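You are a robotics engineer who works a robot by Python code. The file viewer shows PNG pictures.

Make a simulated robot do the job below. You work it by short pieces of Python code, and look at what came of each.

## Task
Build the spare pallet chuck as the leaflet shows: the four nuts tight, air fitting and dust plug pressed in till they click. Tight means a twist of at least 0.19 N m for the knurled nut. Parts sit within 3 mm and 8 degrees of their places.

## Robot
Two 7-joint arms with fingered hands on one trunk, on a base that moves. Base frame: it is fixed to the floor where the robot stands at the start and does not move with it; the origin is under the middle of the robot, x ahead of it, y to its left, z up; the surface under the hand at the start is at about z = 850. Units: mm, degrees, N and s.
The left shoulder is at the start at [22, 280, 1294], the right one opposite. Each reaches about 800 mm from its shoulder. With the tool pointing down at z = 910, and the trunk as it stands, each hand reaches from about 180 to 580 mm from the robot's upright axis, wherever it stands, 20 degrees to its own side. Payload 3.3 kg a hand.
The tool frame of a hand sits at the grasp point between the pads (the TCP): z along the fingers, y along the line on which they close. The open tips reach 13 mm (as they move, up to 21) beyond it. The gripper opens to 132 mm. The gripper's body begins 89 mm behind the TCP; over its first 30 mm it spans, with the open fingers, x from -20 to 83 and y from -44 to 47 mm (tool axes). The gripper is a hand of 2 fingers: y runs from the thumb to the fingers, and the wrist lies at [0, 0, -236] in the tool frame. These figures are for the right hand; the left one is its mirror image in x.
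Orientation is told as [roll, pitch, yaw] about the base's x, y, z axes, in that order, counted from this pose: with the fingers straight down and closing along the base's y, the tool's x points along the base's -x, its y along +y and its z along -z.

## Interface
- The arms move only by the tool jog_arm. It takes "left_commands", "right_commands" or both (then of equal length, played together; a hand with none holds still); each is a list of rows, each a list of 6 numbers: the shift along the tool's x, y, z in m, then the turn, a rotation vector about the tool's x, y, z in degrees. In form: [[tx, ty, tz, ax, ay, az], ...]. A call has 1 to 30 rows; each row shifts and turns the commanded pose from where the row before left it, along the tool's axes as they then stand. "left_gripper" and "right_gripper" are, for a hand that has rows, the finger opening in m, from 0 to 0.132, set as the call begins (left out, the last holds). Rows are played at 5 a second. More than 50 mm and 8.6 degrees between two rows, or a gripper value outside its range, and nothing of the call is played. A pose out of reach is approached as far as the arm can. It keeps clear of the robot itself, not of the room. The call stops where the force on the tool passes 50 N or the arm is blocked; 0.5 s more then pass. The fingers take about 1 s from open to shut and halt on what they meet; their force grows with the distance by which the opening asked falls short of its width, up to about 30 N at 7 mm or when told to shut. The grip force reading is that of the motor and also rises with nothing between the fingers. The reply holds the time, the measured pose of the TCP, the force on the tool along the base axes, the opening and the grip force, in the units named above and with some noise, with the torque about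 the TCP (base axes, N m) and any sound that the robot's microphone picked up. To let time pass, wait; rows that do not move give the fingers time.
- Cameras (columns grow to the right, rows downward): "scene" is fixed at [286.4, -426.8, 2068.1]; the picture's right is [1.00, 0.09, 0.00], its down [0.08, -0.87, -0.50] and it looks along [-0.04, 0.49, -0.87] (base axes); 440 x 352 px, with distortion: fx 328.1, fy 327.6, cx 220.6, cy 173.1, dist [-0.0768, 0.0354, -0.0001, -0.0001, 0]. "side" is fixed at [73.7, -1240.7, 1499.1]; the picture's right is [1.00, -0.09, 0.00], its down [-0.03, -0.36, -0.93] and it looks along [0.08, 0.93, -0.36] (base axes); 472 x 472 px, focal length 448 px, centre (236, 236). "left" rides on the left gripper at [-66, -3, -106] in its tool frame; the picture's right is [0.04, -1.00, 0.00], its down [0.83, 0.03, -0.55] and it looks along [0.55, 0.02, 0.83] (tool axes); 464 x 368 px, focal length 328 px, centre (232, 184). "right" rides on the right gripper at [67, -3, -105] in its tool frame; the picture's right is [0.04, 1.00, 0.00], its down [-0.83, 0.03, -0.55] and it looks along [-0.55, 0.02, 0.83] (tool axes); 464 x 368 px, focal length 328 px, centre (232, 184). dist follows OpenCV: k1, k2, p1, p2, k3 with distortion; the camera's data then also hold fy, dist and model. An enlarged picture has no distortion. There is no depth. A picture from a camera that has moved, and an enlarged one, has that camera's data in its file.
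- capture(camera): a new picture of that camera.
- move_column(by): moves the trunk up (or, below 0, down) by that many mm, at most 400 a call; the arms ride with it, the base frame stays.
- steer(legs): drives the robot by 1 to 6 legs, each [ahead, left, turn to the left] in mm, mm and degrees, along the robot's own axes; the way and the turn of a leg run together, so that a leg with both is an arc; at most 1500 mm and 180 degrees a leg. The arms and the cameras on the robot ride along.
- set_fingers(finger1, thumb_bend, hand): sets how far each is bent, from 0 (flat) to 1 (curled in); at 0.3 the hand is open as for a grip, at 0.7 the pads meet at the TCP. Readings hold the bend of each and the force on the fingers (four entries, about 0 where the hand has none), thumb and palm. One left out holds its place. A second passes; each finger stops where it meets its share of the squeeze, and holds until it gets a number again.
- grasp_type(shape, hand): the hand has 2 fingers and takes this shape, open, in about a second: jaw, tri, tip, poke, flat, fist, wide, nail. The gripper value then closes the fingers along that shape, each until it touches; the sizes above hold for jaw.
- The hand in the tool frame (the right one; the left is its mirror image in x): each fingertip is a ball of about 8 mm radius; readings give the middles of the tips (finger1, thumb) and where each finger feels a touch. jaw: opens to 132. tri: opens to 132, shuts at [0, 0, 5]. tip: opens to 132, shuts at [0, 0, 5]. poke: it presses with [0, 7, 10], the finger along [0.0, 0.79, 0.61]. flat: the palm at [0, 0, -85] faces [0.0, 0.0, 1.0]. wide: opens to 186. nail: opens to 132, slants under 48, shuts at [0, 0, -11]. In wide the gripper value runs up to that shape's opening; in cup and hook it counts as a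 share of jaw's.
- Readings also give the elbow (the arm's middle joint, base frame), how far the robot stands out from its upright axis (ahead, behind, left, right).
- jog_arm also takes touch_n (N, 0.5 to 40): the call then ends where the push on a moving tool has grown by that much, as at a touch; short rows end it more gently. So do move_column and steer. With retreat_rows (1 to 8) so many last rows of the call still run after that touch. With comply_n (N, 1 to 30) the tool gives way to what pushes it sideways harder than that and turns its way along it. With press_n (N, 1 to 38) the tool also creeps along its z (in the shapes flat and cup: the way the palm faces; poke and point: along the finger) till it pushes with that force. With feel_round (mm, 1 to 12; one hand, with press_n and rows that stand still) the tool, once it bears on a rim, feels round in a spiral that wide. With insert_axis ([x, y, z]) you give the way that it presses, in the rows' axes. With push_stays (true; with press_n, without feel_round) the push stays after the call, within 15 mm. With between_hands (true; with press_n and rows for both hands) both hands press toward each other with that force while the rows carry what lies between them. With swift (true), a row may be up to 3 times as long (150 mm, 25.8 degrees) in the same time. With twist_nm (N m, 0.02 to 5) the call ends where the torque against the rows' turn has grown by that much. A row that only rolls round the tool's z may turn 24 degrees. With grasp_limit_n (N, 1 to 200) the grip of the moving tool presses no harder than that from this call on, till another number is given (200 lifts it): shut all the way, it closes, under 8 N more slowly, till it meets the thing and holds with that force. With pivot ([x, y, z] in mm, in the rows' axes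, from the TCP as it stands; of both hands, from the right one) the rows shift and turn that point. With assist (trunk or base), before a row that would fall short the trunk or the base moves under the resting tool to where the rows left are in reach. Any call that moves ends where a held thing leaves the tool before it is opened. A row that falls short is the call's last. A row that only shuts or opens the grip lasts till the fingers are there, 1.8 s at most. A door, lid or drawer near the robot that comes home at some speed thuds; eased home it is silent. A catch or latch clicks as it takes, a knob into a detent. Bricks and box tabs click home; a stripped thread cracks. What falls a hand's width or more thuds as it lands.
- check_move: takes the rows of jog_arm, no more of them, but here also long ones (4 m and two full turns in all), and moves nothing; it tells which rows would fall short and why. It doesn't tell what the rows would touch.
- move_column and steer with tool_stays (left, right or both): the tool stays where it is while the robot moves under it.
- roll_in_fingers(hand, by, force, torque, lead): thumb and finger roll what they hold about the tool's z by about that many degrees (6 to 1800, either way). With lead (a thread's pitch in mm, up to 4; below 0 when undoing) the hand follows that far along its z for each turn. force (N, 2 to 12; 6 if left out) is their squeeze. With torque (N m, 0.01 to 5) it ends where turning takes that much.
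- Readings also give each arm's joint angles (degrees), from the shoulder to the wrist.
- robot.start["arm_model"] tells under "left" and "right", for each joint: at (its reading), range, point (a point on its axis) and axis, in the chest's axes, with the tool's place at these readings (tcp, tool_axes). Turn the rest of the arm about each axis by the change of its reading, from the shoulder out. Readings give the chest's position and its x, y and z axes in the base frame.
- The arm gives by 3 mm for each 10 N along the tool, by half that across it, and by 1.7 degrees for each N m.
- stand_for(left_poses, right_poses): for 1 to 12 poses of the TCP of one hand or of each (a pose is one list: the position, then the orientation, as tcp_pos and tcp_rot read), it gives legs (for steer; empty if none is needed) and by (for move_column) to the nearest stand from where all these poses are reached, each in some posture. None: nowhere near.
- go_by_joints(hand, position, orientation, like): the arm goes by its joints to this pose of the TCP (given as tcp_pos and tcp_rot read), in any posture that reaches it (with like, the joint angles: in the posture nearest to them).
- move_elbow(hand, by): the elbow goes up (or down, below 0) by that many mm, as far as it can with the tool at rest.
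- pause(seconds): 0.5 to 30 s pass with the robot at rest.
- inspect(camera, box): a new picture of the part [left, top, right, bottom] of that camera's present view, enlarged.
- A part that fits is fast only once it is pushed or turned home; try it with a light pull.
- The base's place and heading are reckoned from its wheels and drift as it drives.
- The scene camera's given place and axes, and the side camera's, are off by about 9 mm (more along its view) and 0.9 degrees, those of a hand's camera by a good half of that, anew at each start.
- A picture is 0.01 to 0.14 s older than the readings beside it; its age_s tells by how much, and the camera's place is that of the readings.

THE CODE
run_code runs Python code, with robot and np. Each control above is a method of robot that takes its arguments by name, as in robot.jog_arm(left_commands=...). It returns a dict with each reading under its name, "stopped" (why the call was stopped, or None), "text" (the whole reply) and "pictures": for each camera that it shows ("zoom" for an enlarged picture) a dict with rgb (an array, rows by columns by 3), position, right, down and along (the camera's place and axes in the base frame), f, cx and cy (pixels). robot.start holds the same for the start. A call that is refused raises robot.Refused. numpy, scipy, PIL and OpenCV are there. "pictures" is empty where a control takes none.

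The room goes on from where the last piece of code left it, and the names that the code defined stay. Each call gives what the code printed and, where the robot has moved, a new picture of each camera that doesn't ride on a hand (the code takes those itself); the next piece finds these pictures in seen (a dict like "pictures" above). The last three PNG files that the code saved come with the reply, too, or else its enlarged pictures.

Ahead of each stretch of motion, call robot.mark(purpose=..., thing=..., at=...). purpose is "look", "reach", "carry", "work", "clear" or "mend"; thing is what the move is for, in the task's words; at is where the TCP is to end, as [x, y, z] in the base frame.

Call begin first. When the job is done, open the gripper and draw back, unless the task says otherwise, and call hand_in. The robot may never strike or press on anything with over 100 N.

Request:
begin()

```text
The code runs in /workdir/runs/start0.
t: 0.0
left_tcp_pos: [409.1, 271.9, 1197.3]
left_tcp_rot: [0.0, 0.0, 0.1]
left_contact_force: [0.0, -0.3, 0.6]
left_ft_torque: [-0.01, -0.04, 0.02]
left_gripper_width: 131.6
left_gripper_force: 0.0
left_shape: jaw
left_bend: [0.3, 0.3]
left_finger forces: [0.0, 0.0, 0.0, 0.0, 0.0, 0.0]
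left_fingertips: [[0.5, 73.7, 4.8], [1.0, -75.7, 4.6]]
left_joint angles: [137.4, 24.5, -122.1, 87.8, -83.8, 41.9, -126.7]
left_elbow: [221.6, 376.6, 1485.6]
right_tcp_pos: [396.9, -96.9, 1135.8]
right_tcp_rot: [-0.2, 0.1, -0.1]
right_contact_force: [-0.4, -0.3, -0.7]
right_ft_torque: [-0.01, -0.02, -0.01]
right_gripper_width: 131.7
right_gripper_force: 0.0
right_shape: jaw
right_bend: [0.3, 0.3]
right_finger forces: [0.1, 0.0, 0.1, 0.1, 0.1, 0.0]
right_fingertips: [[0.0, 74.3, 4.6], [0.0, -74.0, 5.1]]
right_joint angles: [126.5, 3.0, -111.8, 85.3, -73.7, 37.3, 80.7]
right_elbow: [262.9, -268.8, 1454.7]
trunk travel left (down, up): [-575.0, 186.0]
robot x, y, heading: [-0.6, 0.2, -0.0]
stands out: [501.0, 280.0, 455.0, 342.0]
chest position: [6.4, 1.6, 1293.2]
chest axes: [[0.9999, 0.0, -0.0113], [0.0, 1.0, -0.0008], [0.0113, 0.0008, 0.9999]]
at 0 s; pictures: scene, side
```

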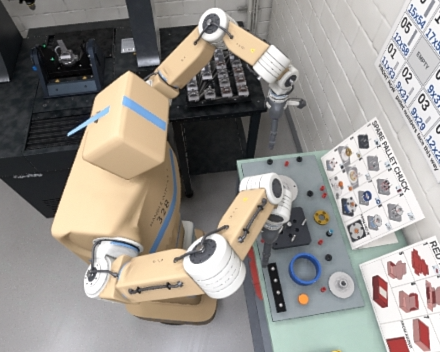

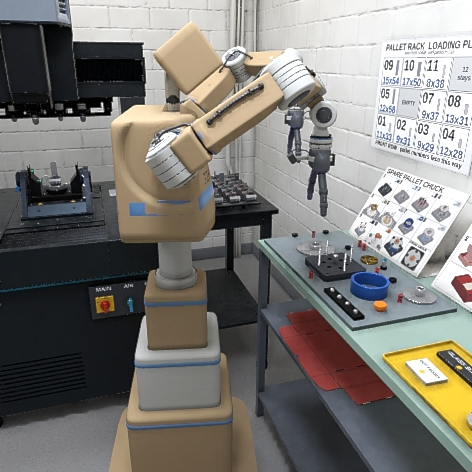

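```python
from PIL import Image
import os
print(os.getcwd())
def save(p,name,scale=1):
    im=Image.fromarray(np.asarray(p['rgb']).astype('uint8'))
    if scale!=1: im=im.resize((int(im.width*scale),int(im.height*scale)),Image.LANCZOS)
    im.save(name)
r=robot.inspect(camera='scene',box=[315,115,425,255]); z1=r['pictures']['zoom']; save(z1,'z1.png'); print(r['text'],z1['rgb'].shape)
r=robot.inspect(camera='side',box=[345,160,470,285]); z2=r['pictures']['zoom']; save(z2,'z2.png')
r=robot.inspect(camera='scene',box=[230,145,380,330]); z3=r['pictures']['zoom']; save(z3,'z3.png')
print(robot.start.keys())
print(robot.start['arm_model'])
```

```text
/workdir/runs/start0
2.43 times; it has an f, cx and cy of its own (351, 440, 3)
dict_keys(['stopped', 'text', 't', 'left_tcp_pos', 'left_tcp_rot', 'left_contact_force', 'left_ft_torque', 'left_gripper_width', 'left_gripper_force', 'left_shape', 'left_bend', 'left_finger forces', 'left_fingertips', 'left_joint angles', 'left_elbow', 'right_tcp_pos', 'right_tcp_rot', 'right_contact_force', 'right_ft_torque', 'right_gripper_width', 'right_gripper_force', 'right_shape', 'right_bend', 'right_finger forces', 'right_fingertips', 'right_joint angles', 'right_elbow', 'trunk travel left (down, up)', 'robot x, y, heading', 'stands out', 'chest position', 'chest axes', 'pictures', 'arm_model'])
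{'left': {'at': [137.44, 24.53, -122.13, 87.76, -83.75, 41.87, -126.72], 'range': [[-66.0, 170.0], [-23.0, 147.0], [-147.0, 147.0], [2.0, 144.0], [-84.0, 84.0], [-115.0, 115.0], [-172.0, 172.0]], 'point': [[14.9, 213.1, 1.1], [14.9, 279.2, 1.2], [68.5, 315.4, 59.9], [211.2, 378.1, 194.3], [357.2, 241.5, 199.1], [395.8, 269.8, 146.9], [396.6, 269.8, 91.9]], 'axis': [[0.0, -1.0, -0.0008], [-0.7392, -0.0006, 0.6735], [-0.6127, -0.4146, -0.6728], [0.4772, 0.4845, -0.7331], [-0.5876, -0.4444, -0.6762], [-0.5976, 0.8017, -0.0076], [-0.014, -0.001, 0.9999]], 'slides': [False, False, False, False, False, False, False], 'tcp': [399.1, 270.0, -89.4], 'tool_axes': [[-0.9999, 0.0003, -0.014], [0.0003, 1.0, 0.001], [0.014, 0.001, -0.9999]]}, 'right': {'at': [126.46, 3.03, -111.81, 85.33, -73.74, 37.26, 80.7], 'range': [[-66.0, 170.0], [-23.0, 147.0], [-147.0, 147.0], [2.0, 144.0], [-84.0, 84.0], [-115.0, 115.0], [-172.0, 172.0]], 'point': [[15.0, -215.2, 0.8], [15.0, -281.3, 0.7], [84.9, -285.9, 52.8], [255.5, -270.5, 166.8], [342.0, -92.0, 141.0], [385.1, -98.9, 85.3], [385.9, -98.9, 30.3]], 'axis': [[0.0, -1.0, -0.0008], [0.5974, 0.0007, -0.8019], [0.8008, -0.0533, 0.5965], [-0.5389, 0.3704, 0.7566], [0.7769, -0.1286, 0.6164], [0.1616, 0.9868, 0.0021], [0.014, -0.0001, -0.9999]], 'slides': [False, False, False, False, False, False, False], 'tcp': [388.4, -99.0, -151.0], 'tool_axes': [[-0.9999, 0.0001, -0.014], [0.0001, 1.0, -0.0001], [0.014, -0.0001, -0.9999]]}}
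at 0 s; pictures: z1.png, z2.png, z3.png
```

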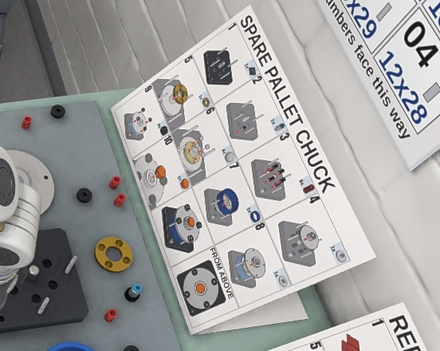

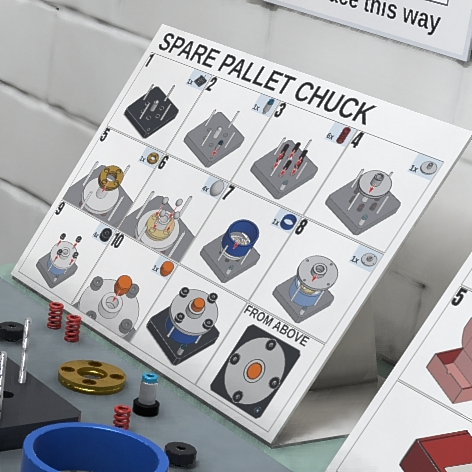

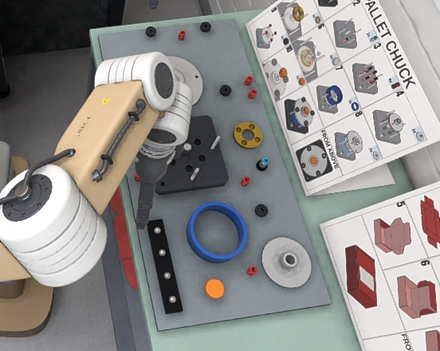

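```python
pl=robot.capture(camera='left')['pictures']['left']; pr=robot.capture(camera='right')['pictures']['right']
save(pl,'l.png',2); save(pr,'r.png',2)
for p in (pl,pr): print({k:v for k,v in p.items() if k!='rgb'})
r=robot.inspect(camera='side',box=[285,215,440,345]); z2=r['pictures']['zoom']; save(z2,'z2.png',2)
```

```text
{'position': array([ 475.8,  268.1, 1301.1]), 'right': array([-0.0405, -0.9992,  0.0027]), 'down': array([-0.8319,  0.0353,  0.5539]), 'along': array([-0.5535,  0.0202, -0.8326]), 'f': 327.8, 'cx': 232.0, 'cy': 184.0, 'age_s': 0.042}
{'position': array([ 330.5,  -98.9, 1240.9]), 'right': array([-0.0408,  0.9992, -0.0024]), 'down': array([0.8328, 0.0354, 0.5525]), 'along': array([ 0.5522,  0.0205, -0.8335]), 'f': 327.8, 'cx': 232.0, 'cy': 184.0, 'age_s': 0.025}
at 0 s; pictures: l.png, r.png, z2.png
```

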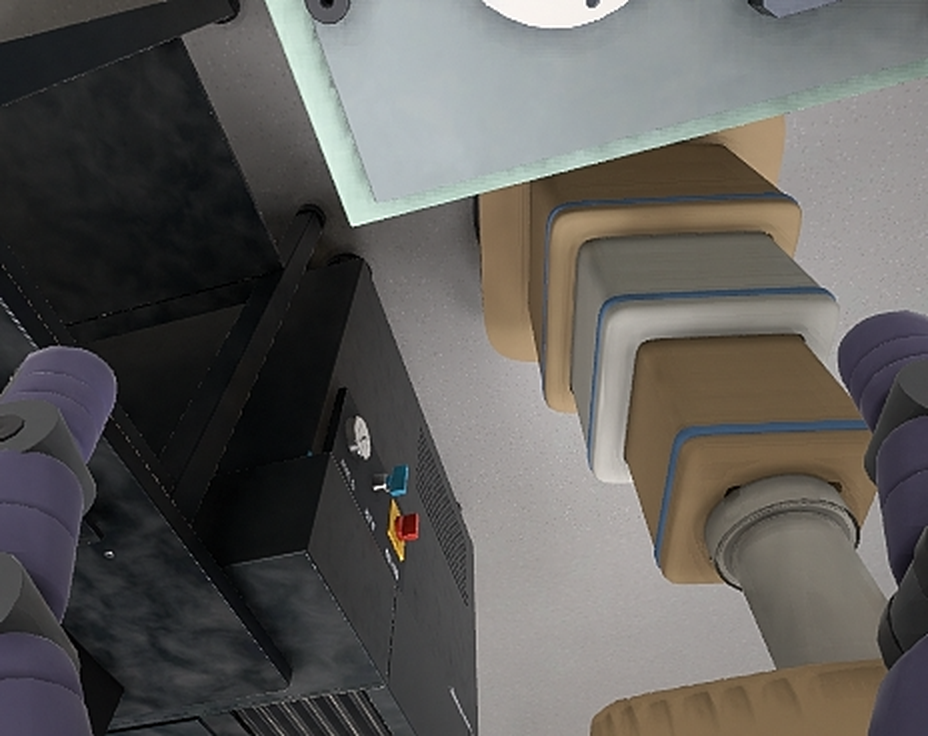

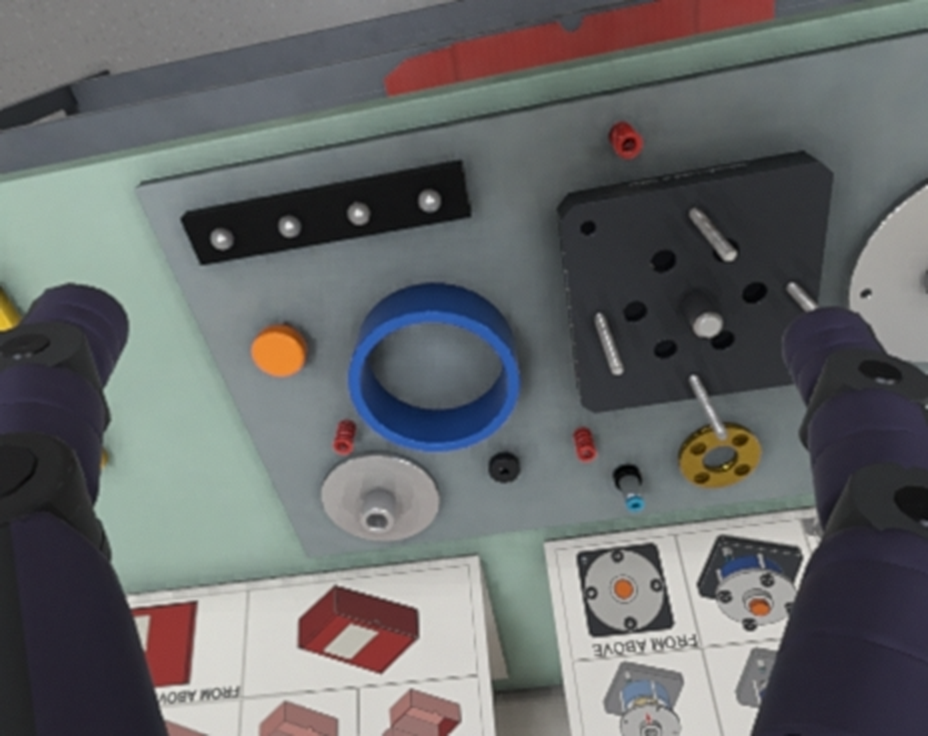

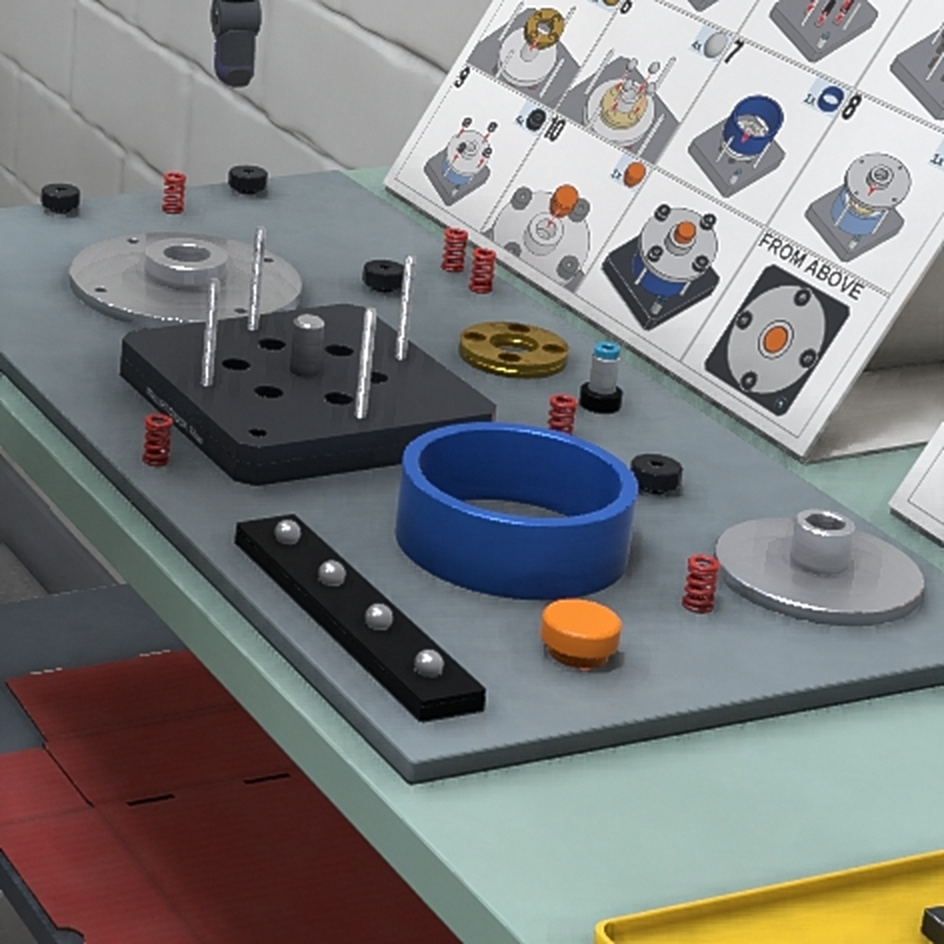

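```python
r=robot.inspect(camera='side',box=[368,165,428,225]); save(r['pictures']['zoom'],'z1.png',2); print(r['text'])
r=robot.inspect(camera='side',box=[408,178,468,238]); save(r['pictures']['zoom'],'z2.png',2)
r=robot.inspect(camera='side',box=[350,200,425,275]); save(r['pictures']['zoom'],'z3.png',2)
```

```text
7.87 times; it has an f, cx and cy of its own
at 0 s; pictures: z1.png, z2.png, z3.png
```

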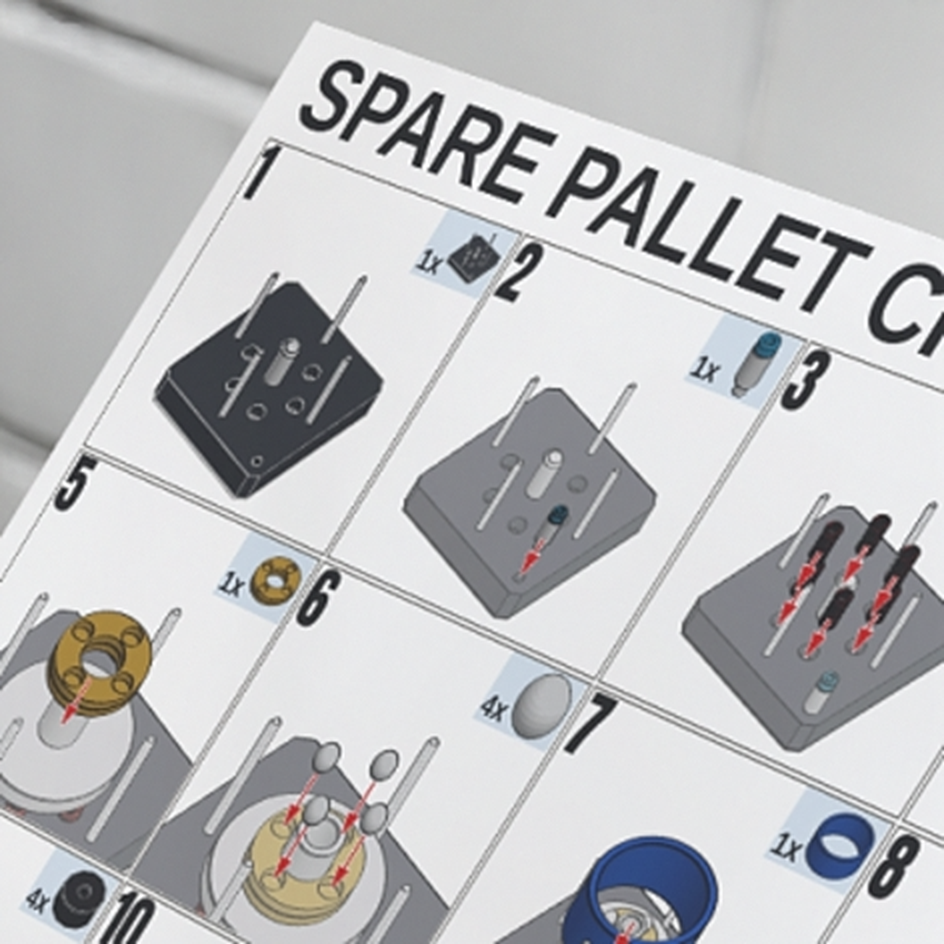

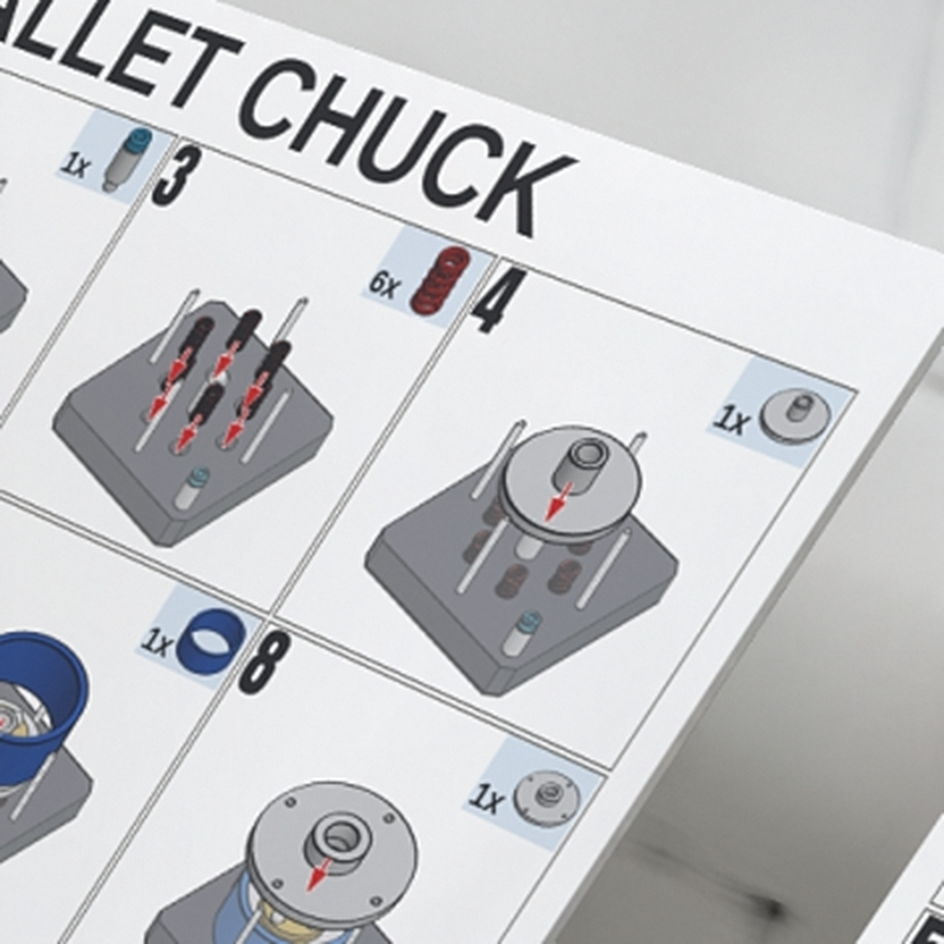

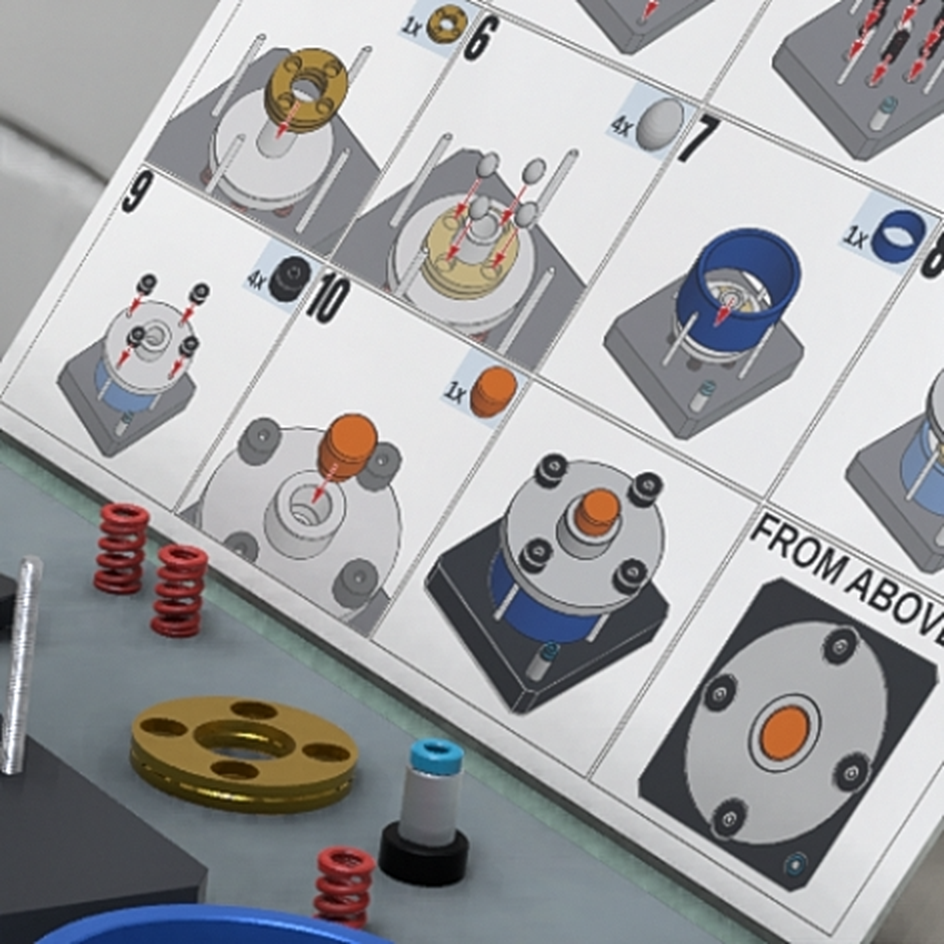

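```python
def zs(cam,box,name,scale=2,rot=0):
    r=robot.inspect(camera=cam,box=box); p=r['pictures']['zoom']
    im=Image.fromarray(np.asarray(p['rgb']).astype('uint8'))
    im=im.resize((int(im.width*scale),int(im.height*scale)),Image.LANCZOS)
    if rot: im=im.rotate(rot,expand=True,resample=Image.BICUBIC)
    im.save(name); return p
zs('scene',[335,120,408,178],'z1.png',2.5,70)
zs('scene',[345,160,418,218],'z2.png',2.5,70)
zs('scene',[335,195,408,253],'z3.png',2.5,70)
```

```text
at 0 s; pictures: z1.png, z2.png, z3.png
```

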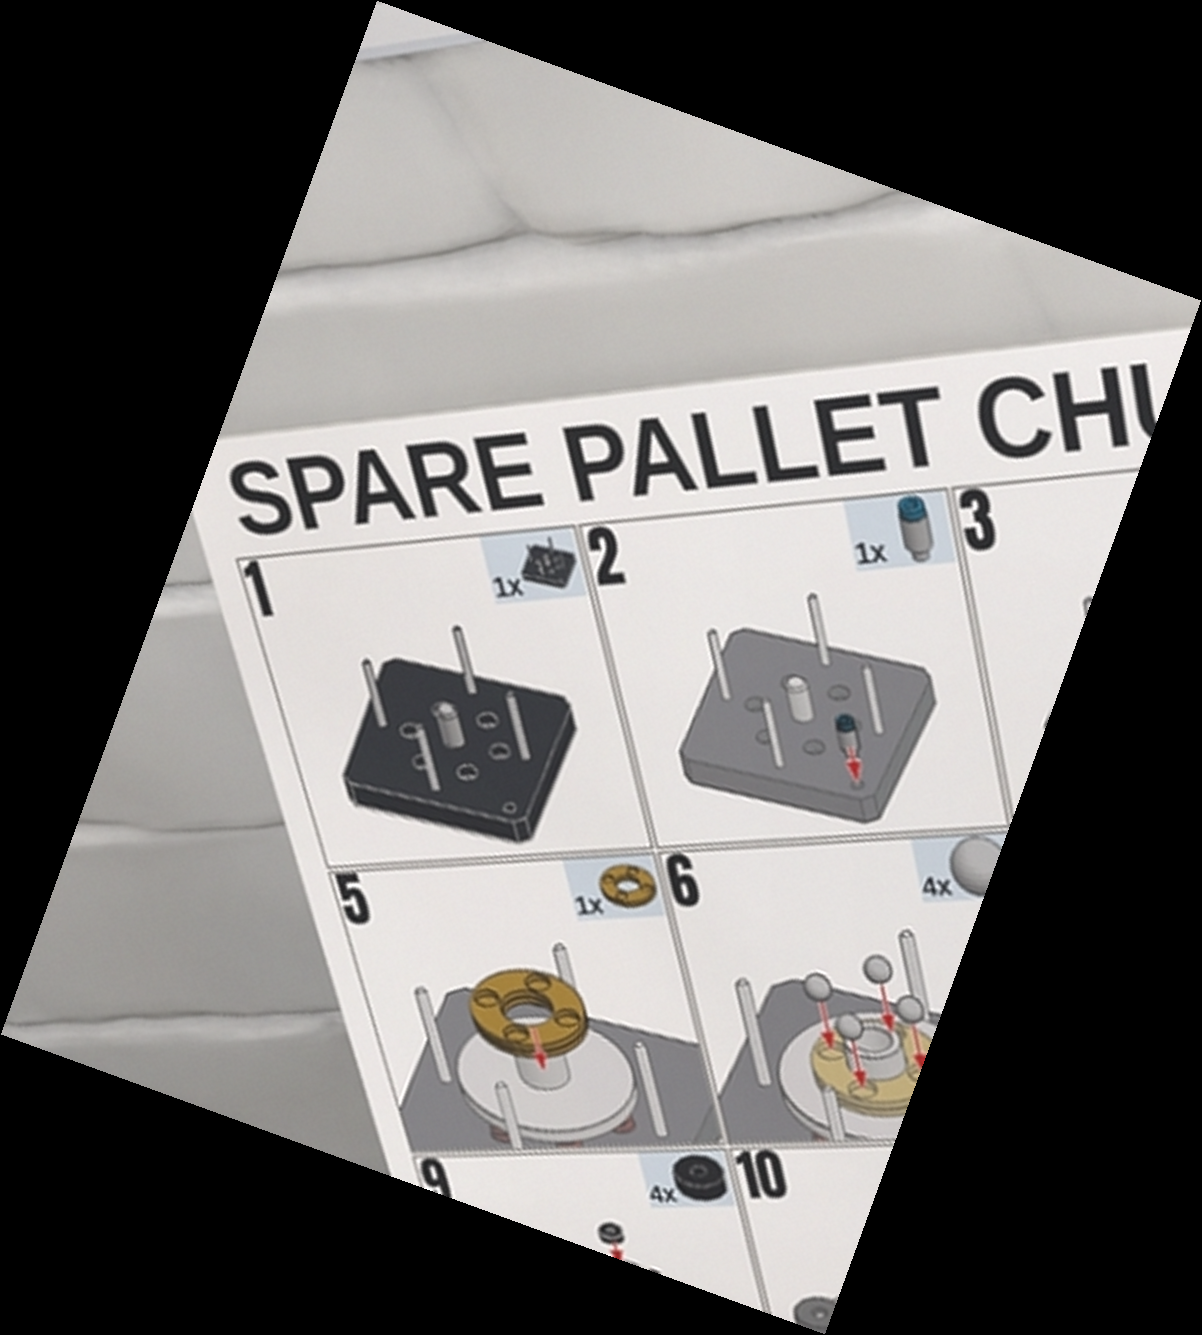

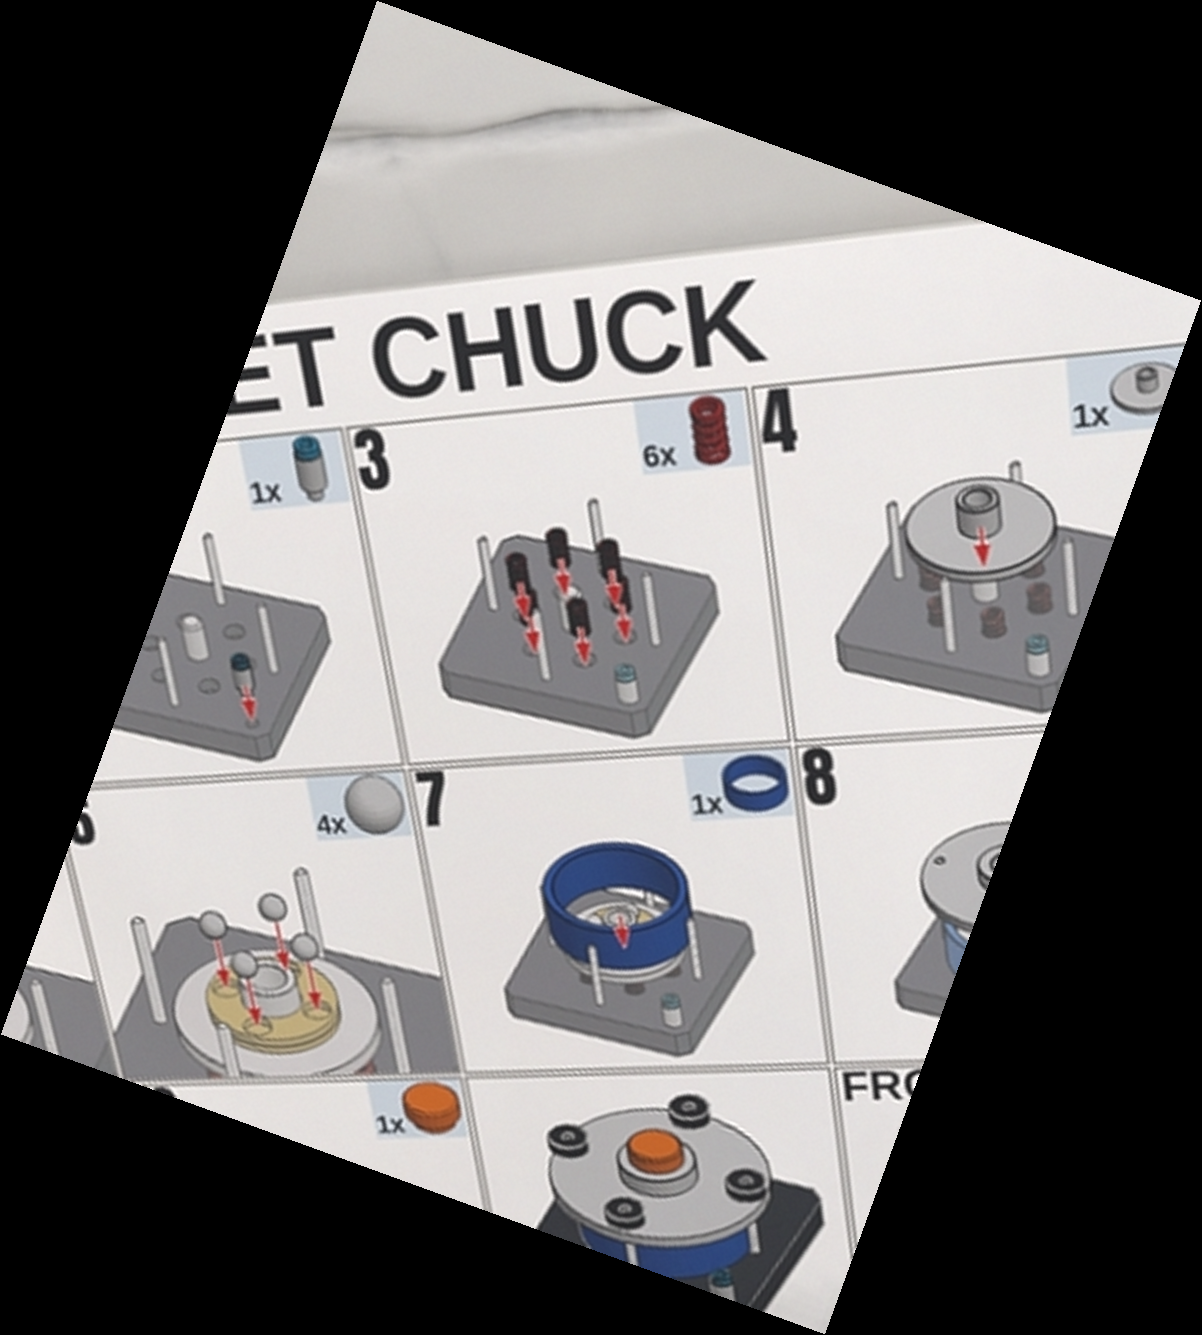

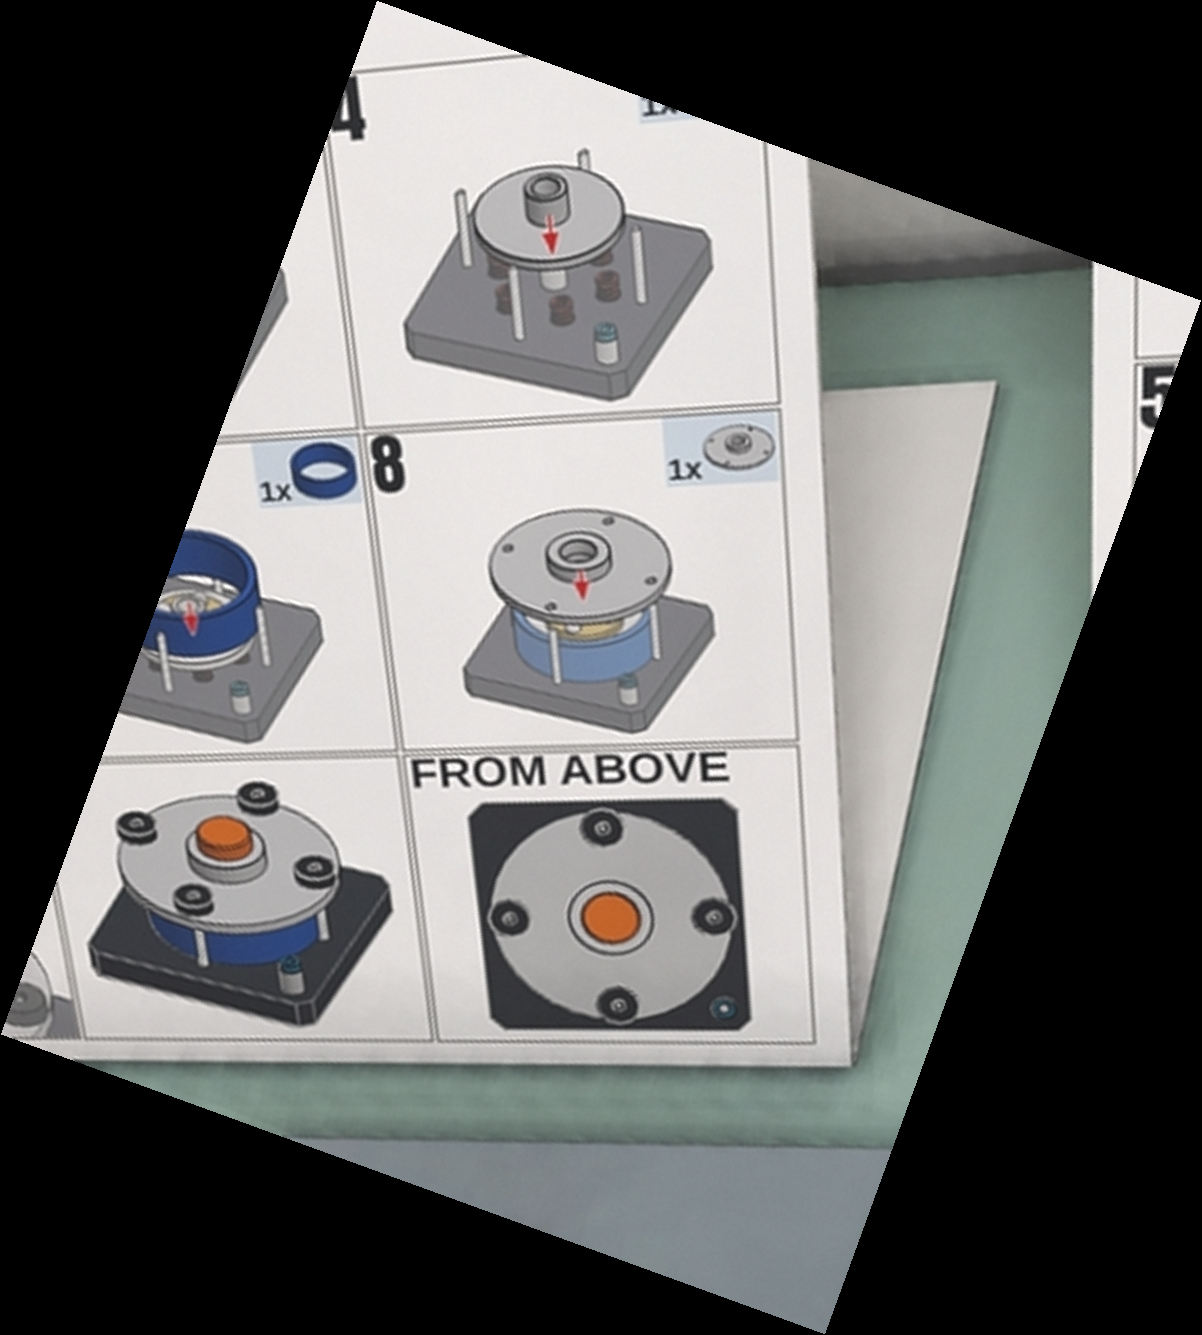

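```python
import cv2, pickle, time
from scipy.spatial.transform import Rotation as Rot
from scipy.optimize import least_squares
def ray(p,u,v):
    d=np.array(p['along'])+np.array(p['right'])*(u-p['cx'])/p['f']+np.array(p['down'])*(v-p['cy'])/p['f']
    return np.array(p['position'],float), d/np.linalg.norm(d)
def onz(p,u,v,z):
    o,d=ray(p,u,v); return o+d*(z-o[2])/d[2]
def proj(p,X):
    X=np.atleast_2d(np.asarray(X,float))-np.array(p['position'])
    w=X@np.array(p['along'])
    return np.stack([p['cx']+p['f']*(X@np.array(p['right']))/w,p['cy']+p['f']*(X@np.array(p['down']))/w],-1).squeeze()
def tri(obs):
    A=np.zeros((3,3));b=np.zeros(3)
    for p,u,v in obs:
        o,d=ray(p,u,v);M=np.eye(3)-np.outer(d,d);A+=M;b+=M@o
    X=np.linalg.solve(A,b)
    return X,[round(float(np.linalg.norm(np.cross(X-ray(p,u,v)[0],ray(p,u,v)[1]))),2) for p,u,v in obs]
a=zs('right',[260,50,440,230],'z1.png',2.5)
b=zs('right',[70,60,270,280],'z2.png',2.5)
c=zs('right',[230,180,400,280],'z3.png',2.5)
for p in (a,b,c): print({k:v for k,v in p.items() if k!='rgb'},p['rgb'].shape)
```

```text
{'position': array([ 330.5,  -98.9, 1240.9]), 'right': array([-0.0408,  0.9992, -0.0024]), 'down': array([0.8328, 0.0354, 0.5525]), 'along': array([ 0.5522,  0.0205, -0.8335]), 'f': 670.3, 'cx': -9.2, 'cy': 274.0, 'age_s': 0.025} (368, 464, 3)
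{'position': array([ 330.5,  -98.9, 1240.9]), 'right': array([-0.0408,  0.9992, -0.0024]), 'down': array([0.8328, 0.0354, 0.5525]), 'along': array([ 0.5522,  0.0205, -0.8335]), 'f': 548.4, 'cx': 335.7, 'cy': 207.4, 'age_s': 0.025} (368, 464, 3)
{'position': array([ 330.5,  -98.9, 1240.9]), 'right': array([-0.0408,  0.9992, -0.0024]), 'down': array([0.8328, 0.0354, 0.5525]), 'along': array([ 0.5522,  0.0205, -0.8335]), 'f': 894.8, 'cx': 5.5, 'cy': 58.4, 'age_s': 0.025} (368, 464, 3)
at 0 s; pictures: z1.png, z2.png, z3.png
```

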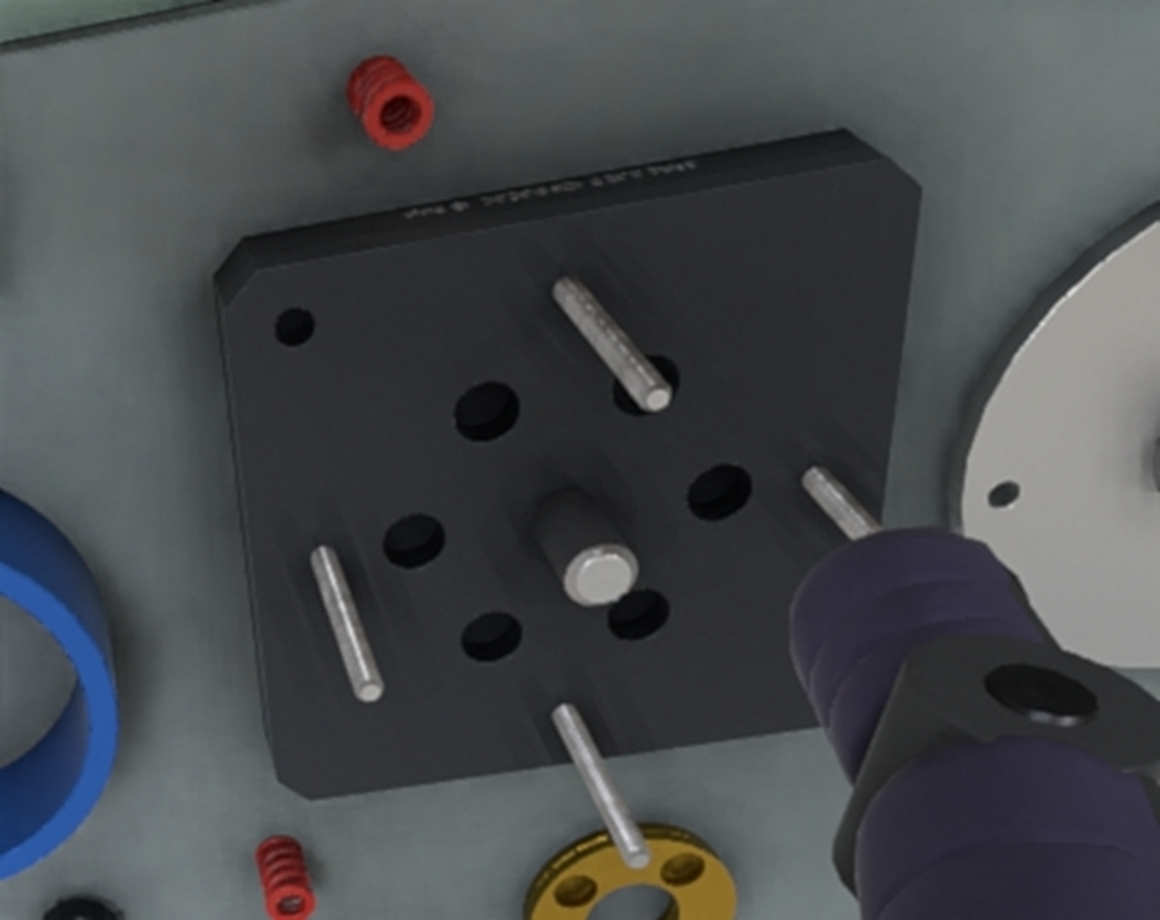

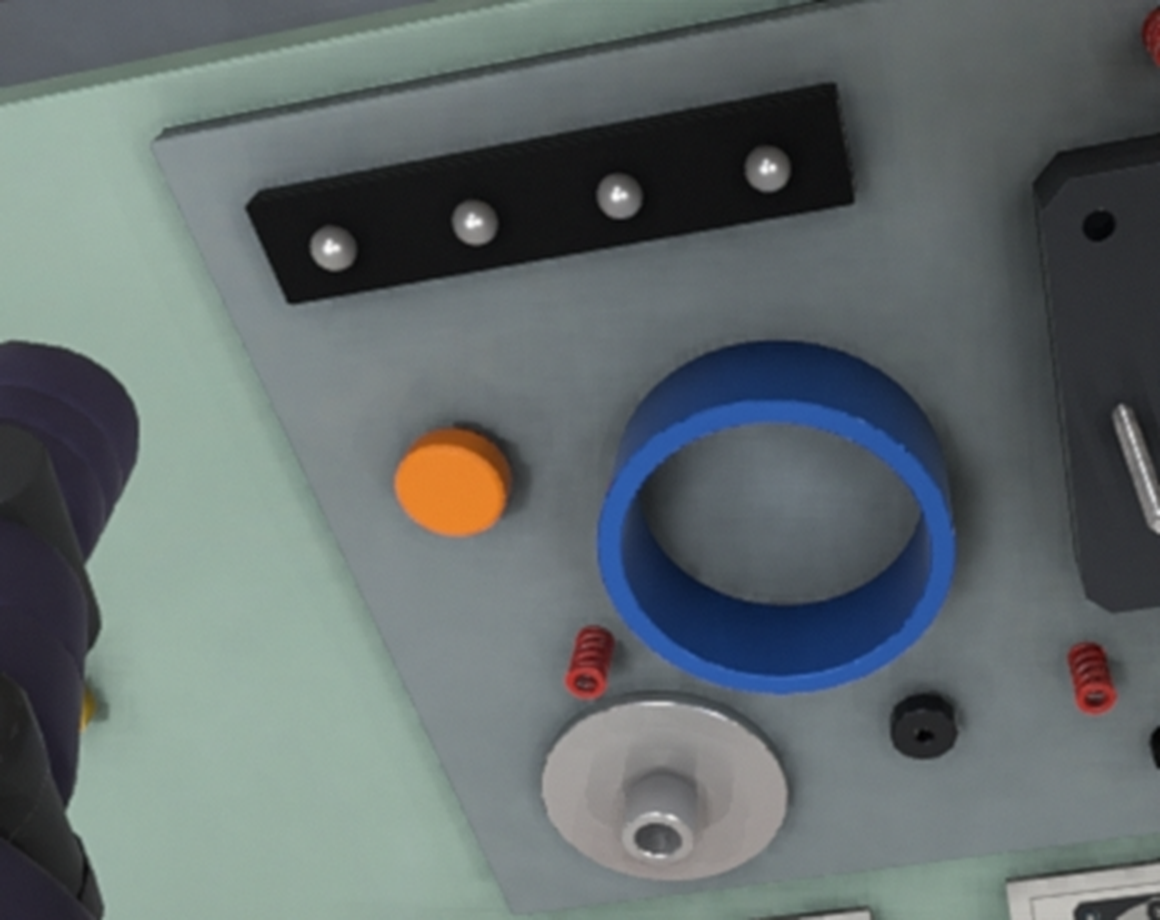

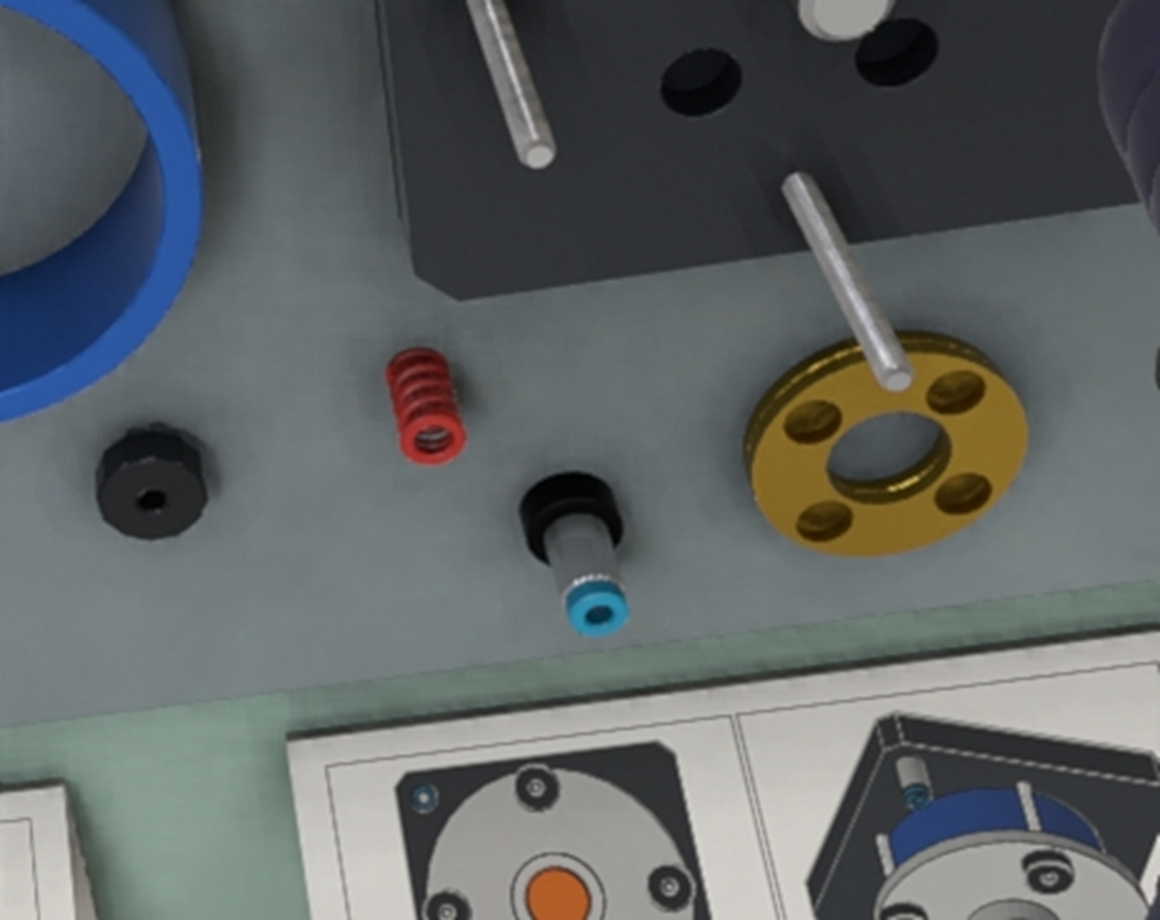

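```python
A0,B0,C0=a,b,c
S1=zs('side',[295,222,373,300],'z1.png',2.5)
S2=zs('side',[318,258,396,336],'z2.png',2.5)
S3=zs('side',[360,235,440,315],'z3.png',2.5)
```

```text
at 0 s; pictures: z1.png, z2.png, z3.png
```

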